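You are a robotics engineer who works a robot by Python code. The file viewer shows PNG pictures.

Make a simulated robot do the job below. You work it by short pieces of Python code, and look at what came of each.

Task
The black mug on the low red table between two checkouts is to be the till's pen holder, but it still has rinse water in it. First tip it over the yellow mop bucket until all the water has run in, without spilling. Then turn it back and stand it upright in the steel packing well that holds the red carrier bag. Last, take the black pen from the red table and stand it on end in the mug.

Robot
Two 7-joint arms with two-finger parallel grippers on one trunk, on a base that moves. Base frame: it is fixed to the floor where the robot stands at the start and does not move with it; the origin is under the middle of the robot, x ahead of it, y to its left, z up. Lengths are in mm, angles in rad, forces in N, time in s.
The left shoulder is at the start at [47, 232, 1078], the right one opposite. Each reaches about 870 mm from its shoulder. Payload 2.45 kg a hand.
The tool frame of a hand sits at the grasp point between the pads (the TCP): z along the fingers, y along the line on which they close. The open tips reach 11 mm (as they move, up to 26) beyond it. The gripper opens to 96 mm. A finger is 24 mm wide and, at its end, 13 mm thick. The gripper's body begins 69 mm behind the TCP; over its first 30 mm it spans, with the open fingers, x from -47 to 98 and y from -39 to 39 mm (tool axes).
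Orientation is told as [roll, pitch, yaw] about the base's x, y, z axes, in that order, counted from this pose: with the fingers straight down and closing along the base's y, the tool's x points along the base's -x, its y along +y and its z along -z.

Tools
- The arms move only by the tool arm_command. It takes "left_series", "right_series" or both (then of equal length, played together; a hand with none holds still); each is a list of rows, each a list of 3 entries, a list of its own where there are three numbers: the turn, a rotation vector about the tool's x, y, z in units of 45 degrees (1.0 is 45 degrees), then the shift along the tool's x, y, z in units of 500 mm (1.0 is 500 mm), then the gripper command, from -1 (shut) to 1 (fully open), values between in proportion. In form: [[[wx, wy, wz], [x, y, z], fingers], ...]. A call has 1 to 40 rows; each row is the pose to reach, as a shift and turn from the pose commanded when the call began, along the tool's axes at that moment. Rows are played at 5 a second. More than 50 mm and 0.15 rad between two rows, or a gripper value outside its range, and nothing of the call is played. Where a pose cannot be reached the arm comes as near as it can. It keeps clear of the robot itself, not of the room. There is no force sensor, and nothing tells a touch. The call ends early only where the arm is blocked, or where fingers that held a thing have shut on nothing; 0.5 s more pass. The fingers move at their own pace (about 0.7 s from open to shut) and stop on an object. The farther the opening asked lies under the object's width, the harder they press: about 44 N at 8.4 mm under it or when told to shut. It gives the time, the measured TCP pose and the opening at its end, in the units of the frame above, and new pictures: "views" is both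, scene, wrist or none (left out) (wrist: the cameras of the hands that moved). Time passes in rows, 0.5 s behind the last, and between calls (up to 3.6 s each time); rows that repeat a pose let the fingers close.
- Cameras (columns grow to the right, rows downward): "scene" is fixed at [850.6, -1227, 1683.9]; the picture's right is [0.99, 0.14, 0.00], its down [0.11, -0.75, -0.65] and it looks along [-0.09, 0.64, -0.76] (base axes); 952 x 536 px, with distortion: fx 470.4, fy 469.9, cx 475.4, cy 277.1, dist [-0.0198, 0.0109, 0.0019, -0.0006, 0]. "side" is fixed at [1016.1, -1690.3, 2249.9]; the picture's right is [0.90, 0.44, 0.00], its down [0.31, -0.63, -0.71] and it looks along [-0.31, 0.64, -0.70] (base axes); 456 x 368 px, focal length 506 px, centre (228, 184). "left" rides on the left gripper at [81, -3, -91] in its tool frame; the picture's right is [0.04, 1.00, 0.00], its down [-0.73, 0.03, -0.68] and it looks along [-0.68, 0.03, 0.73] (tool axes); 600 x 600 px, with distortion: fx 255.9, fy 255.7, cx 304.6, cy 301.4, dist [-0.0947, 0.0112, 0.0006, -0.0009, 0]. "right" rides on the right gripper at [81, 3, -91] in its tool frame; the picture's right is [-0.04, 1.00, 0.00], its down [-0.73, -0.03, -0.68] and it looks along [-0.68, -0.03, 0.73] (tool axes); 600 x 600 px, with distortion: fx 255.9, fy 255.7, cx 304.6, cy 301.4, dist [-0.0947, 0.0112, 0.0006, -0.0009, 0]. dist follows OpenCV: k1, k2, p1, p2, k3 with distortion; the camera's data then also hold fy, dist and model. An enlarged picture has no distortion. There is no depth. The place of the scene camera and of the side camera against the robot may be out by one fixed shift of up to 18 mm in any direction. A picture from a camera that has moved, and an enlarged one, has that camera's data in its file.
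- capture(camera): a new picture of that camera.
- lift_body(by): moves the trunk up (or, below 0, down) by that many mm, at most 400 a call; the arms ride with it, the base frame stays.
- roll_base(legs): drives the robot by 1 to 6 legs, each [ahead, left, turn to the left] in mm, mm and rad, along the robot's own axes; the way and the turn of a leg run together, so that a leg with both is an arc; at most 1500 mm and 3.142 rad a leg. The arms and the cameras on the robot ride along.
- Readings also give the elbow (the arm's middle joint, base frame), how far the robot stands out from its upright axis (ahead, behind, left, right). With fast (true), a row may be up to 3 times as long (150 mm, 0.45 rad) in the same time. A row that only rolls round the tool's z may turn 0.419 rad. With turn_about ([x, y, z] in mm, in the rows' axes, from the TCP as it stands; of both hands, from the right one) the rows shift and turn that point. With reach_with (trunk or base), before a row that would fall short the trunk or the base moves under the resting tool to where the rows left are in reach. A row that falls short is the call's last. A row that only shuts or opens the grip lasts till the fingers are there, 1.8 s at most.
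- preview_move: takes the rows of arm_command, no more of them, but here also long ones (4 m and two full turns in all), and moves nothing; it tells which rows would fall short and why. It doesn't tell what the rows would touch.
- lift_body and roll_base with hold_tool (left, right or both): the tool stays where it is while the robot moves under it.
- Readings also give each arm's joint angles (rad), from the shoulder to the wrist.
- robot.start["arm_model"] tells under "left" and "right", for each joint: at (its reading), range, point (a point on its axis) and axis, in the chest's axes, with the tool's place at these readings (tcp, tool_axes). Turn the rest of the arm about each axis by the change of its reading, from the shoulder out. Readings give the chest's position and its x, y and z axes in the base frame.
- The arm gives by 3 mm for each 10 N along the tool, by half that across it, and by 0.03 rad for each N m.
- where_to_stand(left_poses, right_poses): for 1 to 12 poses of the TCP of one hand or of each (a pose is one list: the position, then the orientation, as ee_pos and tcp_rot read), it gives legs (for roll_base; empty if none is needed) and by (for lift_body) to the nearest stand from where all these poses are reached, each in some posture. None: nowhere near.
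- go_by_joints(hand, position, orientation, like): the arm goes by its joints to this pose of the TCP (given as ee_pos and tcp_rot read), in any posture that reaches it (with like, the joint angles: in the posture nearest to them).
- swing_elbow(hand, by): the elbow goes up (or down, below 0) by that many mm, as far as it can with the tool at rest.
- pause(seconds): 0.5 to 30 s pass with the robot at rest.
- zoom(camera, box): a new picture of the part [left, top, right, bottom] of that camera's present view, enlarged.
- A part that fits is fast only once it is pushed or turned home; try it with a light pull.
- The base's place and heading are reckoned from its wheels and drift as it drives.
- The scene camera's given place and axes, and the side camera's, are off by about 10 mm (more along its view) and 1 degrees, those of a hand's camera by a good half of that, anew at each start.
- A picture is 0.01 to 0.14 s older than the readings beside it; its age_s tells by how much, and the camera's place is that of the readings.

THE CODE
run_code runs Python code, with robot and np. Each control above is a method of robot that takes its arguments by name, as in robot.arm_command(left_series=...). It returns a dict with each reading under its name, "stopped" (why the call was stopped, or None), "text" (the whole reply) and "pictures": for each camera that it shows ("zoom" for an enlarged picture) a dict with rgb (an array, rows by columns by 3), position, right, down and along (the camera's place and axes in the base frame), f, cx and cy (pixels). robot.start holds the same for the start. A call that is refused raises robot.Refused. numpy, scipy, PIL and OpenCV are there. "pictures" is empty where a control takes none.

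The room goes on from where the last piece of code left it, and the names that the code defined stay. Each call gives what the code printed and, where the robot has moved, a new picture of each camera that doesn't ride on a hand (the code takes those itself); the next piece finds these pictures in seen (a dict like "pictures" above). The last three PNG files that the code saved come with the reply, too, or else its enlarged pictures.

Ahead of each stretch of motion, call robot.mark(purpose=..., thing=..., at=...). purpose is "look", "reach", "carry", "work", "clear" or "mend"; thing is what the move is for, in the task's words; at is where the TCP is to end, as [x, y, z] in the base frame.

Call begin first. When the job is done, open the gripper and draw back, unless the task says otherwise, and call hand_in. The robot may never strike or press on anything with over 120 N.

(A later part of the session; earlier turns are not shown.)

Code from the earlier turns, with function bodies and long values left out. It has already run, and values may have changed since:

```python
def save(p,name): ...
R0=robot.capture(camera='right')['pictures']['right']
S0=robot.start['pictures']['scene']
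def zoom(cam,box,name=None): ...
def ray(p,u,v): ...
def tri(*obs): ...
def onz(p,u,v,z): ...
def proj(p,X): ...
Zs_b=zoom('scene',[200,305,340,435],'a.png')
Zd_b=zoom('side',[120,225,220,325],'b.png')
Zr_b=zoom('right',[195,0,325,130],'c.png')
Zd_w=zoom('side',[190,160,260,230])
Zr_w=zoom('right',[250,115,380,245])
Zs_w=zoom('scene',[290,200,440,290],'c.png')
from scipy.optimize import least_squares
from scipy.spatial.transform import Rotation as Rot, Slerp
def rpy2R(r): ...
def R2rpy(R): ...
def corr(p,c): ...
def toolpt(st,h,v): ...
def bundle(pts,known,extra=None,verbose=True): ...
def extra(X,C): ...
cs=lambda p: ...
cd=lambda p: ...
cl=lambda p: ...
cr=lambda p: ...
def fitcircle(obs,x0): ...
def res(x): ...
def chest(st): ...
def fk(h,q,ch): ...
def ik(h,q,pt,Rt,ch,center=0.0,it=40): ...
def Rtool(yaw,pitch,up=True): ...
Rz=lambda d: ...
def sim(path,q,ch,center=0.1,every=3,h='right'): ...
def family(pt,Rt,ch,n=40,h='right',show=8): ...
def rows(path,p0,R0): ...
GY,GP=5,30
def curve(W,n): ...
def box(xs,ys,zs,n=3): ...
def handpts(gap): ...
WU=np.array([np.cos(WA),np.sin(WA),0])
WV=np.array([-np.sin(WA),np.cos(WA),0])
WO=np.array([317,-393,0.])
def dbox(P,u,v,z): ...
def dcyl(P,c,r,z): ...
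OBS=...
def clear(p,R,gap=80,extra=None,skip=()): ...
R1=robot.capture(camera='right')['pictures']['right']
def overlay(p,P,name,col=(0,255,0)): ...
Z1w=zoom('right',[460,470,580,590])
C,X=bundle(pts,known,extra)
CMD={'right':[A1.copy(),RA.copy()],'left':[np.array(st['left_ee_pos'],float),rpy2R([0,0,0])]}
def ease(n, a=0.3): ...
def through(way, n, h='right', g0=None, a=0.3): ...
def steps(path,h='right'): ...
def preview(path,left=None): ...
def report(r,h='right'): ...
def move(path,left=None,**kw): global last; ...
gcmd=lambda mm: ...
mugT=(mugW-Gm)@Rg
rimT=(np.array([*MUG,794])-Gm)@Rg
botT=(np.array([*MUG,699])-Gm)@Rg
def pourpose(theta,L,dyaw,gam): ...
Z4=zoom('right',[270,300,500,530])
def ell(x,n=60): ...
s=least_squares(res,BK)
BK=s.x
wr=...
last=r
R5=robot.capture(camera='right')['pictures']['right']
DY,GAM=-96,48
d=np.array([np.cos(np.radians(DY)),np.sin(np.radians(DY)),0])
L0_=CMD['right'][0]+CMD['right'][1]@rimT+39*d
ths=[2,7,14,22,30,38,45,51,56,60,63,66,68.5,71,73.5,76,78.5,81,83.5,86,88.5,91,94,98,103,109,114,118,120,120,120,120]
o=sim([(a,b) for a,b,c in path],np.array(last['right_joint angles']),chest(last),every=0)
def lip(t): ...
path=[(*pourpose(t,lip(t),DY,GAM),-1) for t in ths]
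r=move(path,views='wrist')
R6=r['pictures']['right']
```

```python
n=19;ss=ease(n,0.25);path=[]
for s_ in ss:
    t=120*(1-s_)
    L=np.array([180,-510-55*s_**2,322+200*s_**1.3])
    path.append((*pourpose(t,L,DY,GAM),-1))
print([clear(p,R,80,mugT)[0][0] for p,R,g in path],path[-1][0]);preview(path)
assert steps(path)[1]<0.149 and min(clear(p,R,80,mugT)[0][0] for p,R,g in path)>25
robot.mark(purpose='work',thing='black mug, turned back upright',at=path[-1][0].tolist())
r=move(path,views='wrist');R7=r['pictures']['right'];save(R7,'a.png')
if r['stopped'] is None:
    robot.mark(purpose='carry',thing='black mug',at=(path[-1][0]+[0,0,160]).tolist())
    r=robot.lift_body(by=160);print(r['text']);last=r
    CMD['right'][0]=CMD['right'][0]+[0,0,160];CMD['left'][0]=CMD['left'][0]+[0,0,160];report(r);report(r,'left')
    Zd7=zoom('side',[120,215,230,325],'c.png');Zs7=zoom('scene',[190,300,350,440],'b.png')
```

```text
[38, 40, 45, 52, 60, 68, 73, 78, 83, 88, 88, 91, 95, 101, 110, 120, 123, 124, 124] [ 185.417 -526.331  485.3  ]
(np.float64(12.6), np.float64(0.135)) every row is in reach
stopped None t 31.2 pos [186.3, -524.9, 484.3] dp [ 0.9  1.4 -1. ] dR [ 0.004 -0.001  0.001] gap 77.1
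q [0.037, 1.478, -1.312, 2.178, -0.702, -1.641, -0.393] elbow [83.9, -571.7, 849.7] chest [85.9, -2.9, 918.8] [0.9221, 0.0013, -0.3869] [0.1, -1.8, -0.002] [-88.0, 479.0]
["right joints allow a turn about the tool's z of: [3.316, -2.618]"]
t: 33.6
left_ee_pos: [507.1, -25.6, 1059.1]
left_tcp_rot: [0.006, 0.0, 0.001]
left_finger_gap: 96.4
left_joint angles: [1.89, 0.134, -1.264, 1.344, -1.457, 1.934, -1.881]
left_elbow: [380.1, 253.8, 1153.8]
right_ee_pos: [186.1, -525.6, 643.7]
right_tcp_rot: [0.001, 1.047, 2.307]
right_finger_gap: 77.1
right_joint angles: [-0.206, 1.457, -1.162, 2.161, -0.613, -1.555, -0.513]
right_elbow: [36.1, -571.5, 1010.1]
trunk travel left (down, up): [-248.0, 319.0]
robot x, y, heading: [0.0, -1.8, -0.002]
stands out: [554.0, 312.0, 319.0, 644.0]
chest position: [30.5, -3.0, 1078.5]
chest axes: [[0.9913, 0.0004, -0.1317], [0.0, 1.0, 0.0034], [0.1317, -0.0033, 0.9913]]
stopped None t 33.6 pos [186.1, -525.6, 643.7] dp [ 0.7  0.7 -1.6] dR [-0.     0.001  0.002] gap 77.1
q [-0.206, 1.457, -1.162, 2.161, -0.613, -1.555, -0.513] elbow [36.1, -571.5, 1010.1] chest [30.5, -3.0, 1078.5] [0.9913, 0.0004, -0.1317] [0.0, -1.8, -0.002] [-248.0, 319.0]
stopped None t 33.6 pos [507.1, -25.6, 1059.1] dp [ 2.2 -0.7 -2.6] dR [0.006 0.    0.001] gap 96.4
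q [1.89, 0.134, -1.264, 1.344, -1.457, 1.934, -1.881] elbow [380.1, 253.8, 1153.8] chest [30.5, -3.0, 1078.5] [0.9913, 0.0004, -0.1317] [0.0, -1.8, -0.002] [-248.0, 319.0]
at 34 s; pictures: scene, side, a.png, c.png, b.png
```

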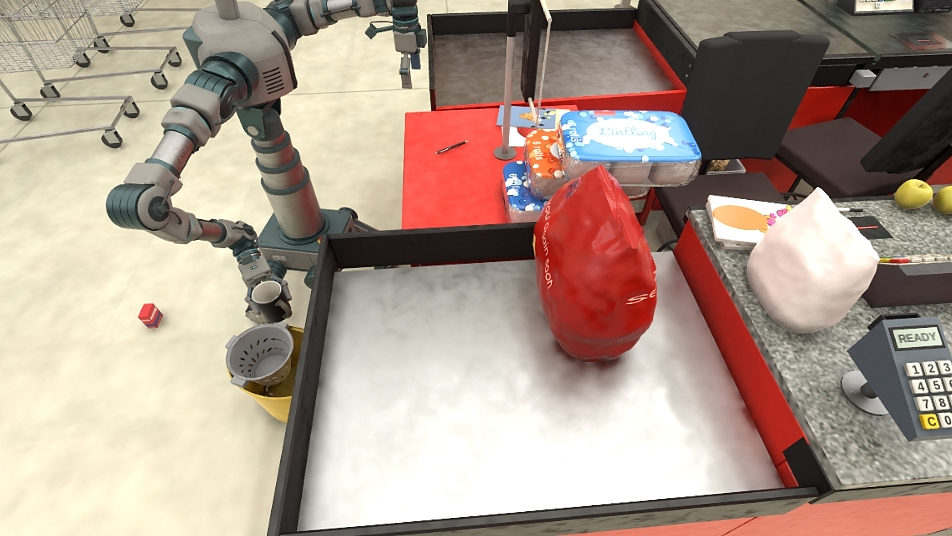

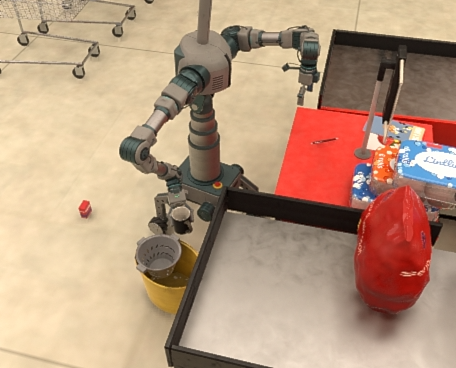

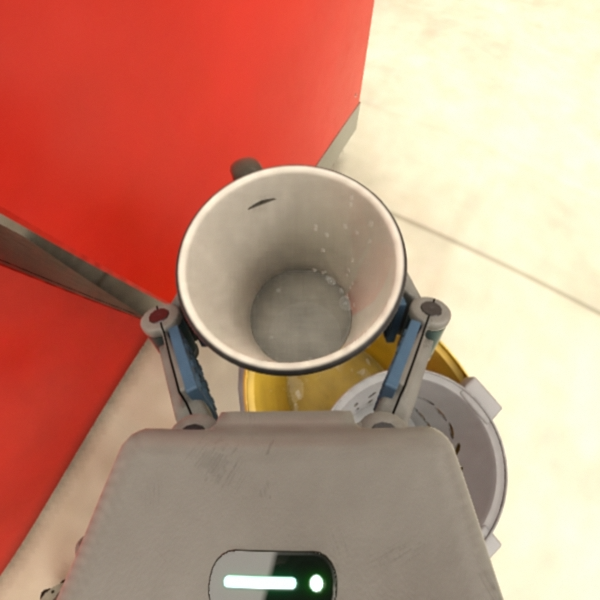

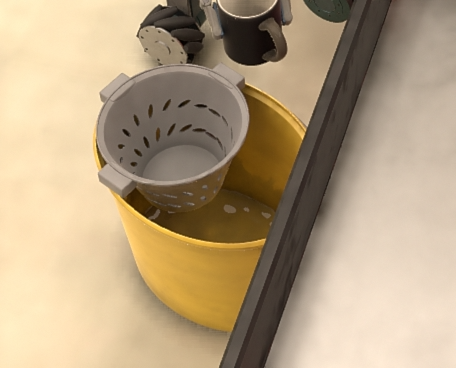

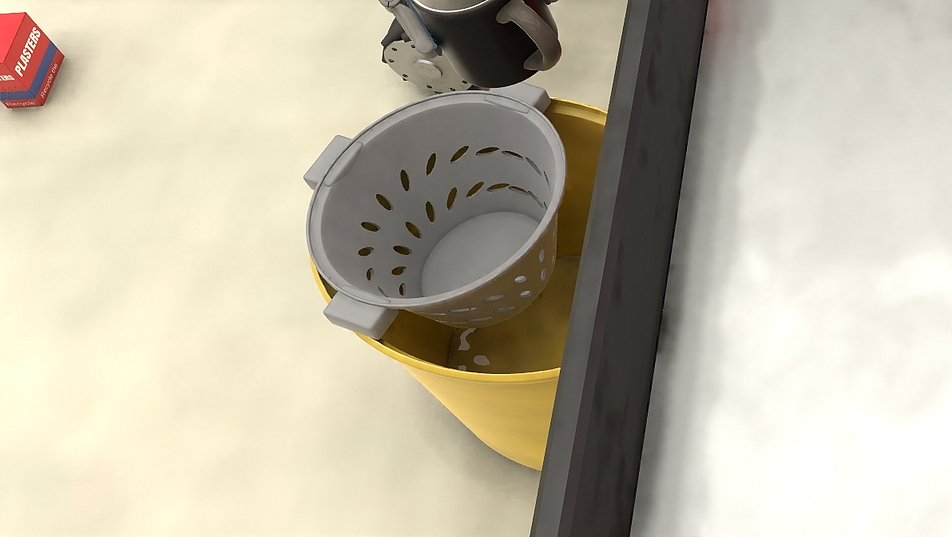

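```python
CMD['right'][0]=CMD['right'][0]+[0.3,0.3,-1.0]
PL=np.array([595,-570,757.]);PY=-28
way=[([190,-590,780],Rtool(-48,GP),-1),([235,-622,872],Rtool(-46,GP),-1),([350,-615,890],Rtool(-40,GP),-1),([480,-590,882],Rtool(-33,GP),-1),([575,-573,835],Rtool(-29,GP),-1),(PL+[0,0,22],Rtool(PY,GP),-1)]
path=through(way,24,a=0.25)
o=sim([(a,b) for a,b,c in path],np.array(last['right_joint angles']),chest(last),every=0,center=0.03)
for (p,R,g),(q,P) in list(zip(path,o))[1::2]: print(p.round(),q.round(2),P[3].round(),clear(p,R,80,mugT)[0])
preview(path)
print('bag',onz(cr(R1),440,105,720),onz(cs(S0),556,330,720),onz(cs(S0),536,260,850))
# onward to the pen
penA,penB=X['penA'],X['penB'];U=(penB-penA);PLEN=np.linalg.norm(U);U/=PLEN;PYAW=np.degrees(np.arctan2(U[1],U[0]));print(PLEN,PYAW)
keep=CMD['right'];CMD['right']=[PL,Rtool(PY,GP)]
Rp=Rtool(PYAW,76,False);PG=penA+30*U+[0,0,20]
p2=through([(PL+[-60,30,60],Rtool(PY,GP),1),([520,-350,900],Slerp([0,1],Rot.from_matrix([Rtool(PY,GP),Rp]))(0.3).as_matrix(),1),(PG+[-20,-20,80],Rp,0),(PG,Rp,0)],30)
CMD['right']=keep
o2=sim([(a,b) for a,b,c in p2],o[-1][0],chest(last),every=3,center=0.03)
```

```text
[ 186. -535.  661.] [-0.21  1.52 -1.16  2.19 -0.59 -1.54 -0.48] [  43. -574. 1031.] (104, 'fing', 'railN')
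[ 187. -557.  705.] [-0.22  1.7  -1.18  2.28 -0.55 -1.51 -0.39] [  62. -576. 1088.] (108, 'fing', 'railN')
[ 189. -584.  764.] [-0.21  1.94 -1.23  2.38 -0.53 -1.45 -0.25] [  87. -563. 1165.] (112, 'fing', 'railN')
[ 204. -610.  831.] [-0.16  2.21 -1.28  2.43 -0.54 -1.29 -0.1 ] [ 105. -525. 1248.] (111, 'fing', 'railN')
[ 243. -622.  875.] [-0.11  2.38 -1.21  2.43 -0.49 -1.11 -0.06] [ 110. -490. 1296.] (90, 'load', 'railN')
[ 311. -618.  888.] [-0.13  2.41 -1.    2.36 -0.35 -0.97 -0.14] [ 123. -480. 1304.] (44, 'load', 'railN')
[ 382. -611.  889.] [-0.21  2.4  -0.77  2.25 -0.21 -0.87 -0.23] [ 146. -480. 1296.] (41, 'load', 'railN')
[ 450. -596.  885.] [-0.33  2.39 -0.56  2.12 -0.1  -0.79 -0.31] [ 175. -479. 1280.] (42, 'load', 'railN')
[ 517. -583.  873.] [-0.5   2.38 -0.34  1.95 -0.01 -0.72 -0.38] [ 212. -476. 1255.] (88, 'body', 'railN')
[ 572. -573.  838.] [-0.73  2.37 -0.14  1.76  0.01 -0.68 -0.41] [ 251. -474. 1213.] (82, 'load', 'counter')
[ 591. -570.  798.] [-0.91  2.35 -0.01  1.64 -0.01 -0.68 -0.41] [ 270. -476. 1174.] (41, 'load', 'counter')
[ 595. -570.  779.] [-0.98  2.34  0.04  1.59 -0.03 -0.69 -0.41] [ 274. -479. 1155.] (23, 'load', 'counter')
(np.float64(39.9), np.float64(0.032)) every row is in reach
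bag [ 880.826 -357.694  720.   ] [ 953.34  -566.064  720.   ] [ 886.689 -464.506  850.   ]
141.25070435302132 41.67861111026486
0 [ 592. -569.  760.] [-1.05  2.33  0.08  1.57 -0.05 -0.71 -0.4 ] err 0 0.00 elb [ 276. -481. 1140.] wr [ 434. -485.  863.]
3 [ 552. -555.  795.] [-0.83  2.26 -0.03  1.8  -0.04 -0.79 -0.5 ] err 0 0.00 elb [ 241. -499. 1176.] wr [ 393. -471.  898.]
6 [ 528. -504.  847.] [-0.61  2.33 -0.06  2.04  0.27 -0.86 -0.56] err 0 0.00 elb [ 226. -484. 1230.] wr [ 383. -413.  962.]
9 [ 521. -396.  894.] [-0.54  2.51  0.18  2.16  0.86 -0.96 -0.51] err 0 0.00 elb [ 243. -431. 1278.] wr [ 402. -301. 1035.]
12 [ 520. -285.  898.] [-0.73  2.55  0.61  2.09  1.25 -1.19 -0.39] err 0 0.00 elb [ 284. -411. 1251.] wr [ 429. -199. 1063.]
15 [ 520. -160.  888.] [-1.13  2.55  1.2   1.92  1.34 -1.53 -0.15] err 27 0.06 elb [ 335. -402. 1158.] wr [ 460. -119. 1082.]
18 [520. -36. 867.] [-1.13  2.55  1.26  1.78  1.49 -1.42  0.23] err 140 0.31 elb [ 335. -401. 1160.] wr [ 498. -132. 1110.]
21 [520.  65. 837.] [-1.13  2.55  1.25  1.71  1.53 -1.21  0.6 ] err 225 0.46 elb [ 335. -401. 1160.] wr [ 515. -143. 1111.]
24 [520. 119. 801.] [-1.13  2.55  1.19  1.71  1.47 -1.    0.92] err 270 0.52 elb [ 335. -402. 1158.] wr [ 517. -149. 1094.]
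27 [536. 135. 738.] [-1.13  2.55  1.1   1.67  1.39 -0.89  0.99] err 325 0.59 elb [ 335. -403. 1155.] wr [ 530. -167. 1067.]
29 [540. 137. 724.] [-1.13  2.55  1.08  1.66  1.37 -0.87  1.  ] err 336 0.61 elb [ 335. -403. 1155.] wr [ 533. -172. 1062.]
at 34 s; pictures: scene, side
```

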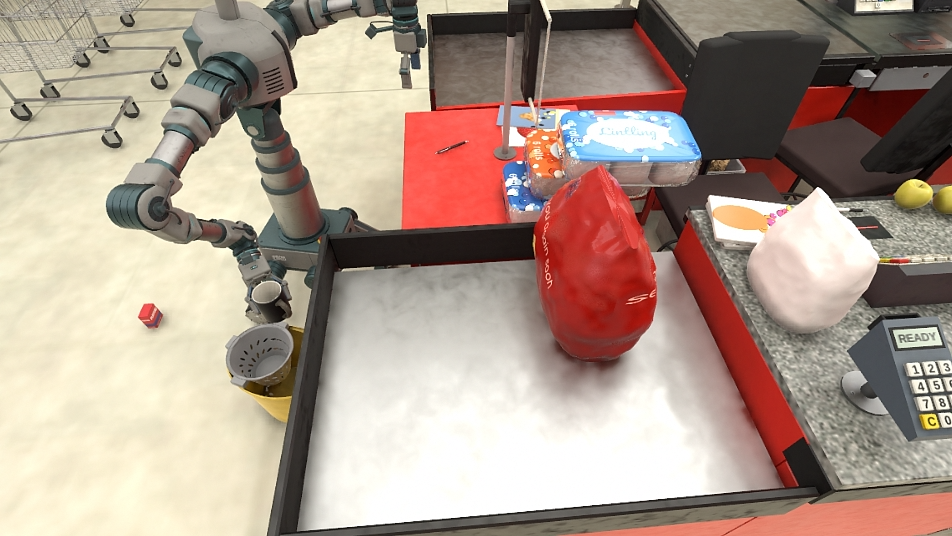

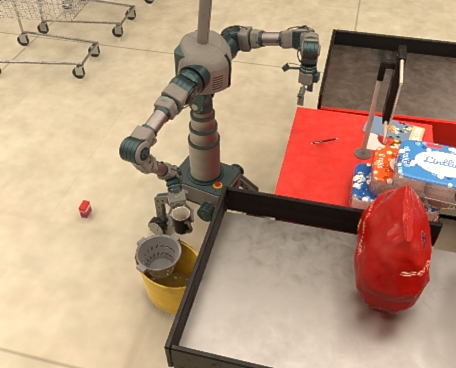

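```python
qn=np.array(last['right_joint angles']);chn=chest(last)
for y1,y2,xx,yy in ((-48,-46,190,-590),(-25,-15,185,-590),(-10,0,170,-600),(-75,-75,200,-640),(-20,-20,170,-680),(-48,-48,190,-720)):
    way=[([xx,yy,780],Rtool(y1,GP),-1),([xx+45,yy-32,872],Rtool(y2,GP),-1),([350,yy-25,890],Rtool(y2*.7-9,GP),-1),([480,(yy-590)/2,882],Rtool(y2*.3-20,GP),-1),([575,-573,835],Rtool(-29,GP),-1),(PL+[0,0,22],Rtool(PY,GP),-1)]
    pth=through(way,24,a=0.25);o=sim([(a,b) for a,b,c in pth],qn,chn,every=0,center=0.03)
    print(y1,y2,xx,yy,o[-1][0].round(2),max(P[3][2] for q,P in o).round())
for E,yw in (([260,-640,892],-50),([300,-650,895],-50)):
    sol=family(E,Rtool(yw,GP),chn,n=60,show=0)
    sol=sorted([s for s in sol if s[1][5]<0 and abs(s[1][4])<1.6 and s[1][2]<0],key=lambda s:s[1][0])
    for m,qe,e in sol[::2]:
        mc=1e9;mt=0
        for s_ in np.linspace(0,1,11):
            p,R,P,_=fk('right',qn+(qe-qn)*s_,chn);mc=min(mc,clear(p,R,80,mugT)[0][0]);mt=max(mt,np.degrees(np.arccos(min(1,(R@(rimT-botT))[2]/95))))
        print(E,qe.round(2),e.round(),'clear',mc,'tilt',round(mt))
```

```text
-48 -46 190 -590 [-0.98  2.33  0.05  1.59 -0.03 -0.69 -0.42] 1304.0
-25 -15 185 -590 [-0.99  2.49 -0.11  1.59 -0.08 -0.7  -0.16] 1300.0
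-10 0 170 -600 [-0.99  2.49 -0.12  1.59 -0.08 -0.7  -0.15] 1289.0
-75 -75 200 -640 [-1.04  2.13  0.31  1.59  0.04 -0.69 -0.77] 1273.0
-20 -20 170 -680 [-0.99  2.49 -0.12  1.59 -0.08 -0.7  -0.15] 1276.0
-48 -48 190 -720 [-0.99  2.47 -0.09  1.59 -0.07 -0.69 -0.2 ] 1279.0
[260, -640, 892] [-0.15  2.45 -1.12  2.39 -0.35 -1.03 -0.01] [ 127. -472. 1312.] clear 73 tilt 1
[260, -640, 892] [-0.07  2.43 -1.14  2.39 -0.33 -1.   -0.09] [ 107. -479. 1310.] clear 68 tilt 1
[260, -640, 892] [ 0.26  2.33 -1.24  2.39 -0.22 -0.93 -0.42] [  27. -502. 1291.] clear 47 tilt 1
[260, -640, 892] [ 1.12  2.24 -1.63  2.39  0.08 -0.88 -1.19] [-114. -520. 1179.] clear 17 tilt 9
[260, -640, 892] [ 1.46  2.27 -1.78  2.39  0.19 -0.91 -1.47] [-148. -514. 1119.] clear 13 tilt 13
[260, -640, 892] [ 2.39  2.55 -2.06  2.39  0.41 -1.16 -2.34] [-152. -447.  894.] clear 11 tilt 29
[300, -650, 895] [-0.35  2.55 -0.98  2.31 -0.28 -0.98  0.14] [ 184. -446. 1309.] clear 55 tilt 1
[300, -650, 895] [-0.35  2.55 -0.98  2.31 -0.28 -0.98  0.14] [ 184. -446. 1309.] clear 55 tilt 1
[300, -650, 895] [-0.33  2.54 -0.98  2.31 -0.28 -0.98  0.12] [ 181. -448. 1310.] clear 55 tilt 1
[300, -650, 895] [ 0.59  2.19 -1.25  2.31  0.05 -0.88 -0.85] [ -23. -529. 1239.] clear 16 tilt 4
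[300, -650, 895] [ 1.64  2.17 -1.82  2.31  0.29 -0.99 -1.62] [-122. -533. 1079.] clear 1 tilt 14
[300, -650, 895] [ 2.39  2.38 -2.12  2.31  0.37 -1.18 -2.22] [-122. -487.  917.] clear 2 tilt 27
at 34 s; pictures: none, as the robot has not moved
```

```python
def ik_q1(q,pt,Rt,ch,q1):
    def res(x):
        p,R,_,_=fk('right',np.r_[q1,x],ch);return np.r_[(pt-p)/300,Rot.from_matrix(Rt@R.T).as_rotvec()]
    s=least_squares(res,q[1:]);return np.r_[q1,s.x],np.abs(s.fun).max()
for E,yw in (([180,-650,870],-52),([200,-660,885],-55),([185,-600,780],-50)):
    E=np.array(E,float)
    for q1 in (0.8,1.0,1.2):
        qe,er=ik_q1(np.array([1,2.2,-1.8,2.4,-.3,-.9,-.9]),E,Rtool(yw,GP),chn,q1)
        mc=1e9;mt=0;ps=[]
        for s_ in np.linspace(0,1,11):
            p,R,P,_=fk('right',qn+(qe-qn)*s_,chn);ps.append(p);mc=min(mc,clear(p,R,80,mugT)[0][0]);mt=max(mt,np.degrees(np.arccos(min(1,(R@(rimT-botT))[2]/95))))
        keep=CMD['right'];CMD['right']=[E,Rtool(yw,GP)]
        way=([([235,-622,872],Rtool(-46,GP),-1)] if E[2]<800 else [])+[([340,-635,892],Rtool(-43,GP),-1),([480,-598,884],Rtool(-34,GP),-1),([575,-574,835],Rtool(-29,GP),-1),(PL+[0,0,22],Rtool(PY,GP),-1)]
        pth=through(way,20);CMD['right']=keep
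        o=sim([(a,b) for a,b,c in pth],qe,chn,every=0,center=0.03);o2=sim([(a,b) for a,b,c in p2],o[-1][0],chn,every=0,center=0.03)
        print(E,qe.round(2),'clear',mc,'tilt',round(mt),'mid',ps[5].round(),'| place',o[-1][0].round(2),o[-1][1][3].round(),'| pen',o2[-1][0].round(2),o2[-1][1][3].round())
```

```text
[ 180. -650.  870.] [ 0.8   2.35 -1.74  2.4  -0.38 -0.85 -0.65] clear 54 tilt 5 mid [ 246. -603.  765.] | place [ 0.51  1.14 -0.59  1.59  0.2  -0.79 -1.91] [ 128. -538.  940.] | pen [ 1.2  -0.08 -1.29  1.15  0.88 -1.41  0.42] [ 348. -174.  921.]
[ 180. -650.  870.] [ 1.    2.38 -1.81  2.4  -0.29 -0.79 -0.85] clear 46 tilt 8 mid [ 255. -610.  775.] | place [ 0.7   1.23 -0.88  1.59  0.19 -0.77 -1.75] [ 138. -547.  972.] | pen [ 1.2  -0.08 -1.29  1.15  0.88 -1.41  0.42] [ 348. -174.  921.]
[ 180. -650.  870.] [ 1.2   2.42 -1.87  2.4  -0.17 -0.76 -1.08] clear 39 tilt 11 mid [ 261. -621.  789.] | place [ 0.9   1.27 -1.15  1.59  0.18 -0.75 -1.63] [ 146. -551.  993.] | pen [ 1.2  -0.08 -1.29  1.15  0.88 -1.41  0.42] [ 348. -174.  921.]
[ 200. -660.  885.] [ 0.8   2.34 -1.63  2.39 -0.18 -0.85 -0.75] clear 50 tilt 6 mid [ 255. -610.  768.] | place [ 0.58  1.18 -0.69  1.59  0.19 -0.78 -1.84] [ 132. -542.  953.] | pen [ 1.2  -0.08 -1.29  1.15  0.88 -1.41  0.42] [ 348. -174.  921.]
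[ 200. -660.  885.] [ 1.    2.35 -1.7   2.39 -0.09 -0.83 -0.95] clear 42 tilt 9 mid [ 264. -615.  778.] | place [ 0.78  1.24 -0.98  1.59  0.18 -0.76 -1.7 ] [ 141. -549.  980.] | pen [ 1.2  -0.08 -1.29  1.15  0.88 -1.41  0.42] [ 348. -174.  921.]
[ 200. -660.  885.] [ 1.2   2.38 -1.77  2.39  0.   -0.83 -1.16] clear 36 tilt 11 mid [ 270. -624.  791.] | place [ 0.97  1.27 -1.23  1.59  0.17 -0.75 -1.6 ] [ 148. -552.  999.] | pen [ 1.2  -0.08 -1.29  1.15  0.88 -1.41  0.42] [ 348. -174.  921.]
[ 185. -600.  780.] [ 0.8   2.02 -1.96  2.38 -0.54 -1.18 -0.58] clear 70 tilt 3 mid [ 224. -567.  721.] | place [ 0.49  1.13 -0.55  1.59  0.2  -0.79 -1.93] [ 127. -536.  937.] | pen [ 1.2  -0.08 -1.29  1.15  0.88 -1.41  0.42] [ 348. -174.  921.]
[ 185. -600.  780.] [ 1.    2.07 -2.08  2.38 -0.53 -1.13 -0.68] clear 63 tilt 5 mid [ 231. -573.  729.] | place [ 0.64  1.2  -0.78  1.59  0.19 -0.78 -1.8 ] [ 135. -545.  962.] | pen [ 1.2  -0.08 -1.29  1.15  0.88 -1.41  0.42] [ 348. -174.  921.]
[ 185. -600.  780.] [ 1.2   2.13 -2.2   2.38 -0.51 -1.06 -0.81] clear 56 tilt 7 mid [ 238. -583.  741.] | place [ 0.78  1.24 -0.98  1.59  0.18 -0.76 -1.7 ] [ 141. -549.  980.] | pen [ 1.2  -0.08 -1.29  1.15  0.88 -1.41  0.42] [ 348. -174.  921.]
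at 34 s; pictures: none, as the robot has not moved
```

```python
E=np.array([182,-608,790.]);RE=Rtool(-50,GP);qe,er=ik_q1(np.array([1,2.2,-1.8,2.4,-.3,-.9,-.9]),E,RE,chn,1.1)
robot.mark(purpose='carry',thing='black mug to the steel packing well',at=PL.tolist())
r=robot.go_by_joints(hand='right',position=E.tolist(),orientation=R2rpy(RE).tolist(),like=qe.tolist());last=r
CMD['right']=[E,RE];report(r)
way=[([228,-630,874],Rtool(-47,GP),-1),([345,-625,892],Rtool(-41,GP),-1),([480,-595,884],Rtool(-34,GP),-1),([575,-574,838],Rtool(-29,GP),-1),(PL+[0,0,25],Rtool(PY,GP),-1)]
path=through(way,20,a=0.27)
o=sim([(a,b) for a,b,c in path],np.array(last['right_joint angles']),chest(last),every=0,center=0.03)
for (p,R,g),(q,P) in list(zip(path,o))[1::2]: print(p.round(),q.round(2),P[3].round(),clear(p,R,80,mugT)[0])
preview(path)
R8=robot.capture(camera='right')['pictures']['right'];save(R8,'a.png')
```

```text
stopped None t 36.4 pos [181.6, -608.4, 788.6] dp [-0.4 -0.4 -1.4] dR [0.002 0.002 0.   ] gap 77.1
q [1.084, 2.152, -2.115, 2.393, -0.527, -1.051, -0.745] elbow [-99.8, -534.8, 1163.5] chest [29.7, -4.5, 1080.5] [0.9915, 0.0005, -0.13] [0.1, -1.8, -0.002] [-248.0, 319.0]
[ 187. -614.  812.] [ 1.04  2.19 -2.01  2.4  -0.47 -0.99 -0.77] [-103. -529. 1177.] (123, 'fing', 'railN')
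[ 210. -627.  859.] [ 0.96  2.28 -1.79  2.43 -0.31 -0.87 -0.84] [-108. -513. 1210.] (118, 'fing', 'railN')
[ 255. -629.  882.] [ 0.88  2.25 -1.58  2.4  -0.15 -0.82 -0.92] [ -87. -520. 1218.] (82, 'load', 'railN')
[ 325. -626.  891.] [ 0.8   2.12 -1.35  2.32  0.04 -0.83 -1.05] [ -46. -542. 1204.] (44, 'load', 'railN')
[ 390. -618.  891.] [ 0.73  1.97 -1.16  2.21  0.17 -0.84 -1.2 ] [  -6. -561. 1175.] (43, 'load', 'railN')
[ 453. -602.  887.] [ 0.69  1.79 -0.99  2.1   0.28 -0.87 -1.39] [  33. -574. 1131.] (45, 'load', 'railN')
[ 517. -587.  875.] [ 0.69  1.58 -0.87  1.94  0.33 -0.9  -1.61] [  73. -577. 1071.] (89, 'body', 'railN')
[ 571. -575.  842.] [ 0.73  1.36 -0.85  1.76  0.31 -0.86 -1.77] [ 114. -565. 1014.] (86, 'load', 'counter')
[ 591. -571.  802.] [ 0.72  1.26 -0.87  1.64  0.23 -0.8  -1.77] [ 133. -553.  984.] (45, 'load', 'counter')
[ 595. -570.  782.] [ 0.71  1.22 -0.88  1.6   0.19 -0.77 -1.75] [ 138. -549.  973.] (26, 'load', 'counter')
(np.float64(35.9), np.float64(0.029)) every row is in reach
at 36 s; pictures: scene, side, a.png
```

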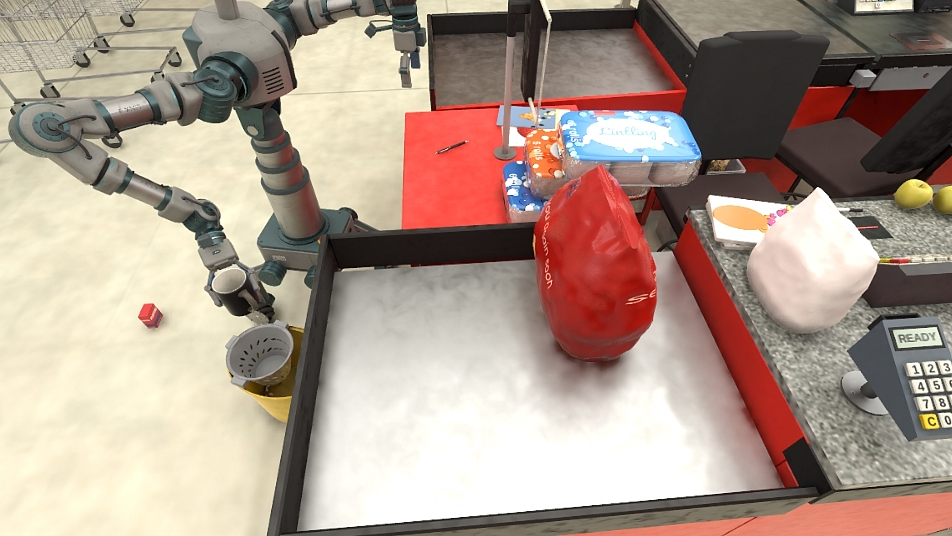

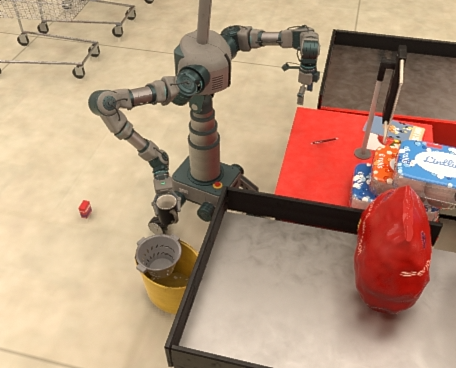

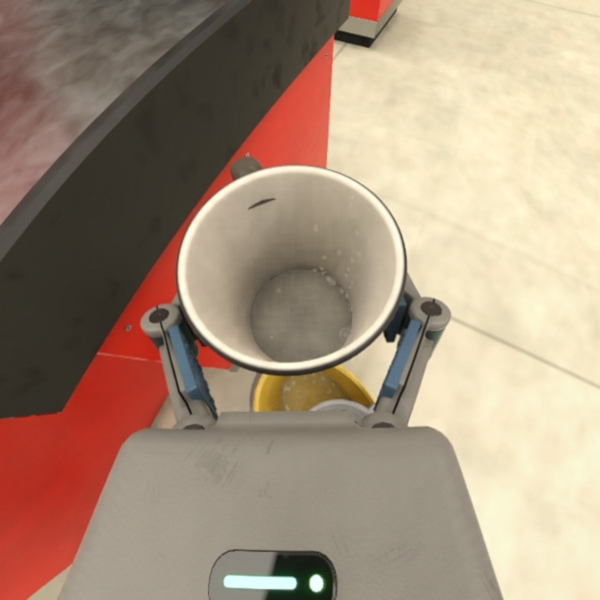

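```python
from scipy.ndimage import map_coordinates,gaussian_filter
Zsw=zoom('scene',[290,240,620,460],'a.png')
def patch(p,c,z,half=60,step=2):
    g=np.arange(-half,half+1,step);xx,yy=np.meshgrid(g,g);P=np.c_[xx.ravel()+c[0],yy.ravel()+c[1],np.full(xx.size,z)]
    uv=proj(p,P);im=np.asarray(p['rgb'],float).mean(2)
    a=map_coordinates(im,[uv[:,1],uv[:,0]],order=1).reshape(xx.shape);a=gaussian_filter(a,1.5)-gaussian_filter(a,6);a=a[6:-6,6:-6];return (a-a.mean())/a.std()
for c,(pa,pb) in (((470,-520),(cr(R0),cs(Zsw))),((590,-500),(cr(R0),cs(Zsw))),((610,-550),(cr(R0),cs(Zsw))),((700,-520),(cr(R0),cs(Zsw))),((500,-680),(cr(R0),cs(Zsw))),((660,-480),(cr(R1),cs(Zsw))),((660,-480),(cr(R1),cr(R0)))):
    zs=np.arange(670,740,1.);sc=[(patch(pa,c,z)*patch(pb,c,z)).mean() for z in zs];print(c,zs[np.argmax(sc)],round(max(sc),2))
```

```text
(470, -520) 730.0 0.16
(590, -500) 739.0 0.21
(610, -550) 685.0 0.3
(700, -520) 678.0 0.14
(500, -680) 670.0 0.1
(660, -480) 730.0 0.18
(660, -480) 715.0 0.27
at 36 s; pictures: a.png
```

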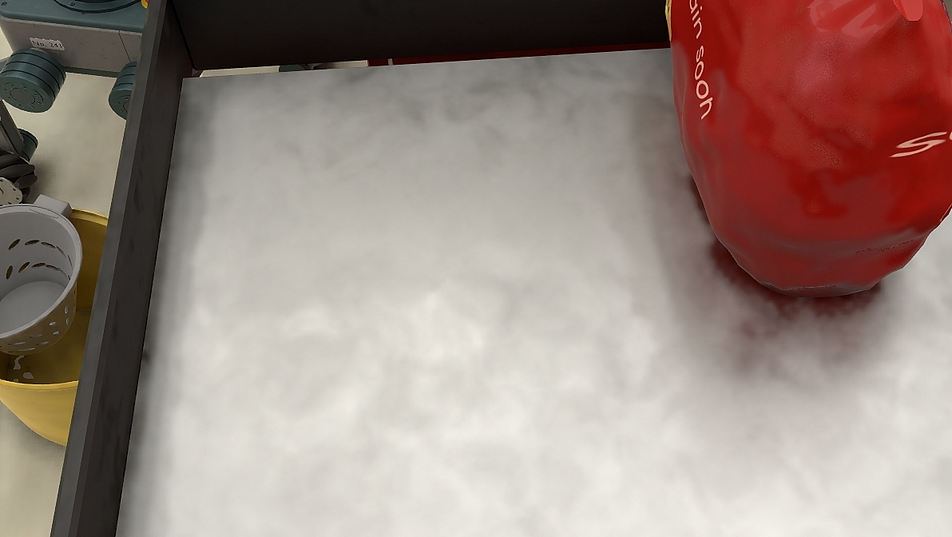

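```python
def plane(p,a,b):
    o,d1=ray(p,*a);_,d2=ray(p,*b);n=np.cross(d1,d2);n/=np.linalg.norm(n);return n,n@o
def hit(p,uv,pl):
    o,d=ray(p,*uv);return o+d*(pl[1]-pl[0]@o)/(pl[0]@d)
def wc(P): return np.array([(P-WO)@WU,(P-WO)@WV,P[2]]).round(1)
plR=plane(cr(Zr_w),(157,240),(260,598))
print('left edge',[wc(hit(cs(Zs_w),uv,plR)) for uv in ((296,429),(620,409),(950,389))],wc(hit(cs(Zsw),(668,48),plR)))
print('left edge side',[wc(hit(cd(Zd_w),uv,plR)) for uv in ((231,271),(455,301))])
plS=plane(cs(Zsw),(183,78),(117,535))
print('near edge',[wc(hit(cr(Z1w),uv,plS)) for uv in ((251,34),(575,1))])
for u in (20,23):
    pl=(WU,WU@WO+u)
    print(u,[wc(hit(cs(Zsw),uv,pl)) for uv in ((183,78),(150,305),(117,535))],wc(hit(cs(S0),(298,530),pl)),[wc(hit(cr(Z1w),uv,pl)) for uv in ((251,34),(575,1))])
print(wc(X['w1']),wc(X['w2']),wc(tri((cs(Zs_w),328,410),(cd(Zd_w),244,260))[0]))
print('rail inner top edge',wc(onz(cr(Z1w),305,281,784)),wc(onz(cr(Z1w),598,245,784)),wc(onz(cr(Zr_w),157,240,784)))
```

```text
left edge [array([ 21.2, -59.1, 697.9]), array([169.5, -60.3, 698.2]), array([322.1, -61.5, 698.3])] [570.6 -63.3 699.4]
left edge side [array([ 23.5, -59.1, 698.1]), array([201.7, -59.1, 709.1])]
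near edge [array([ 21.7, -82.2, 698.5]), array([  23.8, -180.2,  705.9])]
20 [array([ 20. , -54.7, 693.3]), array([  20. , -346.3,  696.2]), array([  20. , -565.4,  697.3])] [  20.  -695.7  696.4] [array([ 20. , -84.3, 695.6]), array([  20. , -187.1,  699.3])]
23 [array([ 23. , -63. , 702.5]), array([  23. , -351.7,  705.4]), array([  23. , -568.8,  706.5])] [  23.  -697.9  705.6] [array([ 23. , -80.5, 700.9]), array([  23. , -181.7,  704.5])]
[  5.3  -1.5 787.9] [ 16.7  -2.6 789.2] [ 19.5  -3.4 649.4]
rail inner top edge [ 19.6 -17.  784. ] [ 19.6 -85.1 784. ] [ 21.3 -47.4 784. ]
at 36 s; pictures: none, as the robot has not moved
```

```python
PL=np.array([595,-570,755.5]);RPL=Rtool(PY,GP)
way=[([228,-630,874],Rtool(-47,GP),-1),([345,-625,892],Rtool(-41,GP),-1),([480,-595,884],Rtool(-34,GP),-1),([575,-574,838],Rtool(-29,GP),-1),(PL+[0,0,22],RPL,-1)]
path=through(way,20,a=0.27)[:-2]
z0=path[-1][0][2]-PL[2];print(z0)
path+=[(PL+[0,0,dz],RPL,-1) for dz in (z0*.62,z0*.36,z0*.18,3,0)]
print(np.array([p for p,_,_ in path[-9:]]).round(1),steps(path))
robot.mark(purpose='carry',thing='black mug to the steel packing well',at=PL.tolist())
r=move(path,views='wrist');R9=r['pictures']['right'];save(R9,'a.png');stP=r
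Zs9=zoom('scene',[340,240,480,370]);mw=mugT@rpy2R(r['right_tcp_rot']).T+r['right_ee_pos'];overlay(cs(Zs9),mw,'b.png')
```

```text
42.22260987293191
[[ 551.5 -579.1  858.3]
 [ 573.4 -574.3  840.1]
 [ 585.  -571.9  819.3]
 [ 591.8 -570.6  797.7]
 [ 595.  -570.   781.7]
 [ 595.  -570.   770.7]
 [ 595.  -570.   763.1]
 [ 595.  -570.   758.5]
 [ 595.  -570.   755.5]] (np.float64(36.2), np.float64(0.029))
stopped None t 41.3 pos [595.2, -571.0, 757.1] dp [ 0.2 -1.   1.6] dR [0.002 0.001 0.002] gap 77.1
q [0.721, 1.22, -0.953, 1.576, 0.124, -0.749, -1.663] elbow [137.9, -543.3, 973.1] chest [31.0, -3.8, 1079.6] [0.9913, 0.0004, -0.1315] [0.2, -1.8, -0.002] [-248.0, 319.0]
["right joints allow a turn about the tool's z of: [6.283, -1.571]"]
at 41 s; pictures: scene, side, a.png, b.png
```

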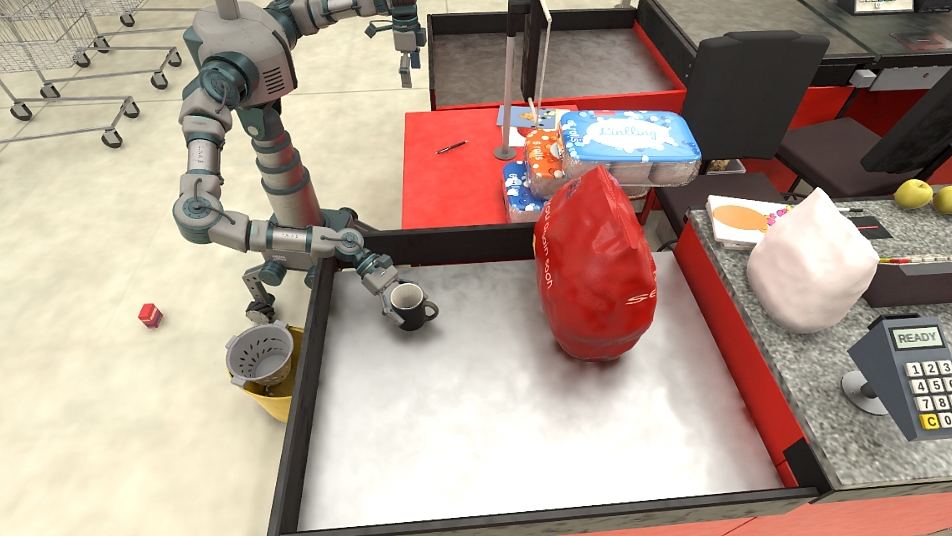

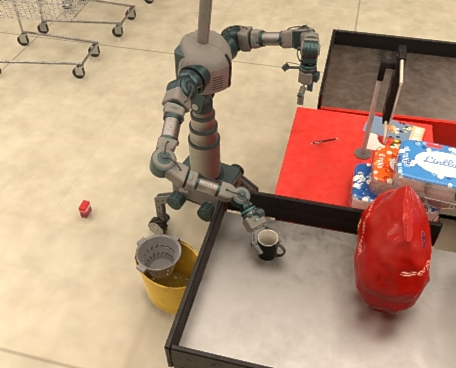

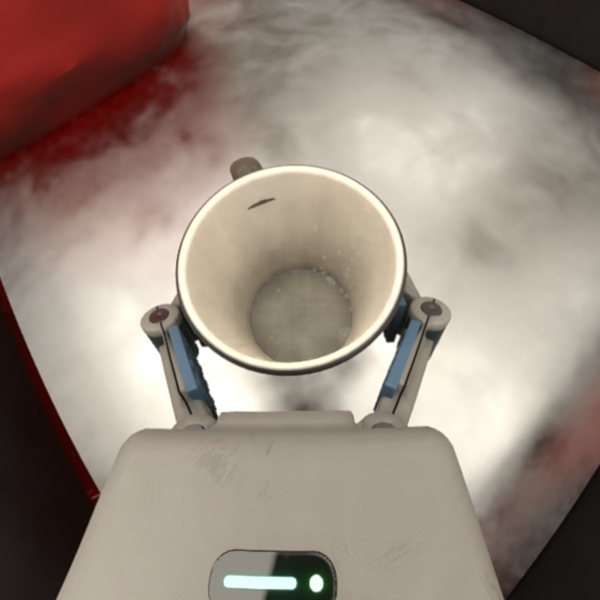

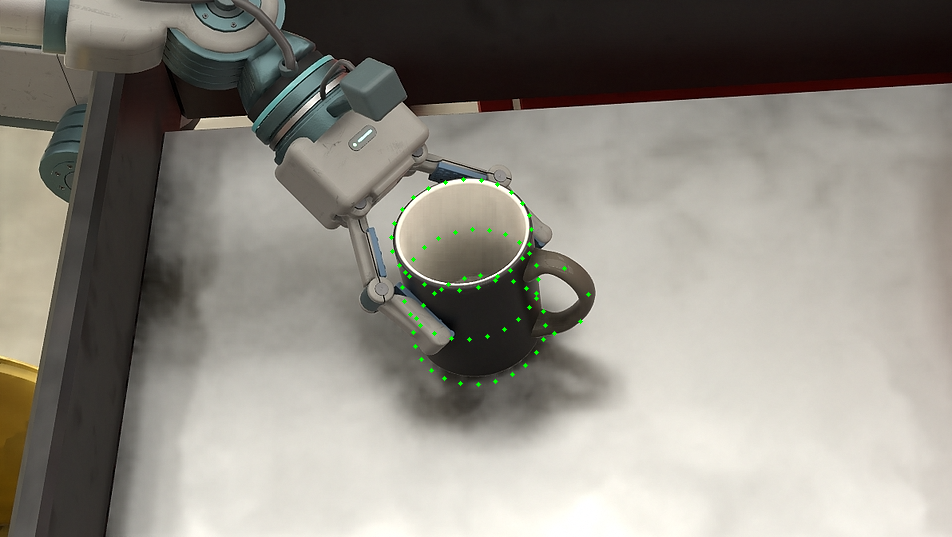

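```python
robot.mark(purpose='clear',thing='black mug',at=(PL-70*RPL[:,2]+[0,0,25]).tolist())
r=move([(PL,RPL,gcmd(76)),(PL,RPL,1)],views='wrist');R10=r['pictures']['right'];save(R10,'a.png')
Zs10=zoom('scene',[340,240,480,370]);overlay(cs(Zs10),mw,'b.png')
BETA=82;Rp=Rtool(PYAW,BETA,False)
PG=penA+29*U-23.5*Rp[:,2];print(PG)
sl=Slerp([0,1],Rot.from_matrix([RPL,Rp]));Rs_=lambda s:sl(s).as_matrix()
PPRE=PG-55*Rp[:,2]
way=[(PL-70*RPL[:,2]+[0,0,22],RPL,1),([520,-455,885],Rs_(0.13),1),([515,-270,905],Rs_(0.45),0.5),([520,-20,875],Rs_(0.85),gcmd(45)),(PPRE+[-8,-22,45],Rs_(0.98),gcmd(45)),(PPRE,Rp,gcmd(45))]
path=through(way,26,a=0.25)
CMD['left']=[np.array([506,-25.3,1060.]),rpy2R([0.004,0,0])]
lpath=through([([470,170,1095],Rz(20)@CMD['left'][1],1),([410,330,1110],Rz(40)@CMD['left'][1],1)],16,h='left');lpath+=[lpath[-1]]*(len(path)-len(lpath))
o=sim([(a,b) for a,b,c in path],np.array(last['right_joint angles']),chest(last),every=0,center=0.03)
ol=sim([(a,b) for a,b,c in lpath],np.array(last['left_joint angles']),chest(last),every=8,center=0.03,h='left')
MUG2=mw[:24,:2].mean(0);print(MUG2)
for (p,R,g),(q,P),(pl_,Rl,_) in list(zip(path,o,lpath)):
    hp=np.vstack(list(handpts((g+1)*48).values()))@R.T+p;lp=np.vstack(list(handpts(96).values()))@Rl.T+pl_
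    print(p.round(),q.round(2),P[3].round(),clear(p,R,96)[0],'mug',dcyl(hp,MUG2,40,794).min().round(),'left',np.linalg.norm(hp[:,None]-lp[None],axis=2).min().round())
preview(path,lpath);print(steps(lpath,'left'))
```

```text
stopped None t 42.1 pos [595.1, -570.3, 755.6] dp [ 0.1 -0.3  0.1] dR [0.005 0.005 0.003] gap 95.7
q [0.721, 1.218, -0.955, 1.576, 0.127, -0.747, -1.667] elbow [137.9, -543.3, 973.1] chest [30.9, -3.5, 1079.5] [0.9913, 0.0004, -0.1315] [0.1, -1.8, -0.002] [-248.0, 319.0]
["right joints allow a turn about the tool's z of: [6.283, -1.571]"]
[536.852 134.02  727.58 ]
0 [ 506.  -20. 1061.] [ 1.9   0.14 -1.28  1.33 -1.45  1.93 -1.89] err 0 0.00 elb [ 382.  250. 1155.] wr [ 506.  -21. 1268.]
8 [ 466.  185. 1097.] [ 1.99  0.69 -1.3   1.71 -1.26  1.99 -1.64] err 0 0.00 elb [ 315.  429. 1168.] wr [ 466.  184. 1303.]
16 [ 410.  330. 1110.] [ 2.27  1.1  -1.57  1.85 -1.15  1.99 -1.6 ] err 0 0.00 elb [ 200.  524. 1178.] wr [ 411.  329. 1317.]
24 [ 410.  330. 1110.] [ 2.27  1.1  -1.57  1.85 -1.15  1.99 -1.6 ] err 0 0.00 elb [ 200.  524. 1178.] wr [ 411.  329. 1317.]
25 [ 410.  330. 1110.] [ 2.27  1.1  -1.57  1.85 -1.15  1.99 -1.6 ] err 0 0.00 elb [ 200.  524. 1178.] wr [ 411.  329. 1317.]
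[ 593.815 -571.239]
[ 590. -569.  759.] [ 0.72  1.22 -0.96  1.58  0.12 -0.75 -1.66] [ 140. -547.  971.] (42, 'wrist', 'railN') mug 8.0 left 391.0
[ 578. -565.  770.] [ 0.7   1.27 -0.95  1.65  0.13 -0.78 -1.64] [ 130. -553.  982.] (42, 'wrist', 'railN') mug 6.0 left 398.0
[ 560. -558.  787.] [ 0.68  1.34 -0.94  1.76  0.14 -0.82 -1.6 ] [ 116. -561.  999.] (48, 'body', 'railN') mug 7.0 left 408.0
[ 544. -544.  808.] [ 0.68  1.4  -0.94  1.87  0.16 -0.88 -1.58] [ 105. -567. 1017.] (57, 'body', 'railN') mug 25.0 left 417.0
[ 533. -523.  836.] [ 0.71  1.42 -0.91  1.98  0.26 -1.02 -1.58] [ 104. -569. 1026.] (77, 'body', 'railL') mug 45.0 left 412.0
[ 524. -490.  866.] [ 0.77  1.39 -0.86  2.09  0.36 -1.23 -1.57] [ 113. -566. 1023.] (85, 'body', 'railL') mug 77.0 left 397.0
[ 520. -455.  885.] [ 0.84  1.3  -0.83  2.15  0.42 -1.43 -1.54] [ 135. -558. 1006.] (99, 'fing', 'railL') mug 108.0 left 381.0
[ 518. -422.  891.] [ 0.89  1.18 -0.82  2.17  0.45 -1.63 -1.47] [ 165. -542.  984.] (96, 'fing', 'railL') mug 132.0 left 369.0
[ 517. -389.  897.] [ 0.95  1.06 -0.81  2.17  0.48 -1.8  -1.39] [ 197. -521.  966.] (86, 'fing', 'railL') mug 159.0 left 361.0
[ 516. -355.  901.] [ 1.    0.94 -0.81  2.15  0.5  -1.96 -1.28] [ 229. -496.  951.] (76, 'fing', 'railL') mug 189.0 left 356.0
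[ 515. -320.  904.] [ 1.21  0.9  -1.04  2.12  0.66 -1.99 -1.02] [ 260. -486.  983.] (79, 'fing', 'railL') mug 222.0 left 350.0
[ 515. -285.  905.] [ 1.4   0.85 -1.23  2.07  0.83 -1.99 -0.77] [ 288. -471. 1015.] (97, 'fing', 'railL') mug 257.0 left 345.0
[ 515. -250.  905.] [ 1.49  0.76 -1.32  2.02  0.95 -1.99 -0.57] [ 310. -449. 1031.] (119, 'fing', 'railL') mug 292.0 left 339.0
[ 515. -214.  903.] [ 1.52  0.68 -1.34  1.96  1.04 -1.99 -0.41] [ 329. -425. 1035.] (150, 'fing', 'railL') mug 323.0 left 330.0
[ 516. -177.  900.] [ 1.52  0.59 -1.33  1.89  1.1  -1.99 -0.26] [ 345. -399. 1032.] (166, 'fing', 'table') mug 352.0 left 315.0
[ 517. -141.  895.] [ 1.51  0.5  -1.3   1.83  1.14 -1.98 -0.13] [ 357. -373. 1026.] (163, 'fing', 'table') mug 381.0 left 295.0
[ 518. -104.  890.] [ 1.49  0.42 -1.28  1.76  1.16 -1.96 -0.  ] [ 366. -347. 1020.] (160, 'fing', 'table') mug 407.0 left 272.0
[519. -66. 883.] [ 1.48  0.34 -1.27  1.69  1.18 -1.92  0.12] [ 373. -321. 1013.] (156, 'fing', 'table') mug 433.0 left 248.0
[520. -28. 876.] [ 1.46  0.27 -1.25  1.62  1.18 -1.88  0.23] [ 378. -295. 1006.] (153, 'fing', 'table') mug 461.0 left 226.0
[521.  13. 868.] [ 1.44  0.18 -1.25  1.54  1.17 -1.83  0.32] [ 381. -265. 1001.] (146, 'fing', 'table') mug 494.0 left 199.0
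[521.  56. 855.] [ 1.43  0.08 -1.26  1.44  1.15 -1.77  0.39] [ 381. -232.  995.] (135, 'fing', 'table') mug 530.0 left 170.0
[522.  91. 839.] [ 1.41  0.01 -1.27  1.35  1.13 -1.71  0.44] [ 378. -207.  989.] (121, 'fing', 'table') mug 560.0 left 149.0
[524. 111. 822.] [ 1.39 -0.03 -1.29  1.29  1.11 -1.65  0.48] [ 374. -192.  981.] (106, 'fing', 'table') mug 577.0 left 142.0
[527. 122. 802.] [ 1.36 -0.06 -1.31  1.23  1.09 -1.6   0.47] [ 371. -181.  974.] (86, 'fing', 'table') mug 584.0 left 144.0
[530. 127. 787.] [ 1.35 -0.08 -1.32  1.19  1.08 -1.56  0.46] [ 368. -176.  969.] (71, 'fing', 'table') mug 587.0 left 150.0
[531. 129. 782.] [ 1.34 -0.09 -1.33  1.17  1.08 -1.55  0.46] [ 367. -174.  967.] (67, 'fing', 'table') mug 588.0 left 152.0
(np.float64(45.6), np.float64(0.127)) every row is in reach
(np.float64(29.8), np.float64(0.061))
at 42 s; pictures: scene, side, a.png, b.png
```

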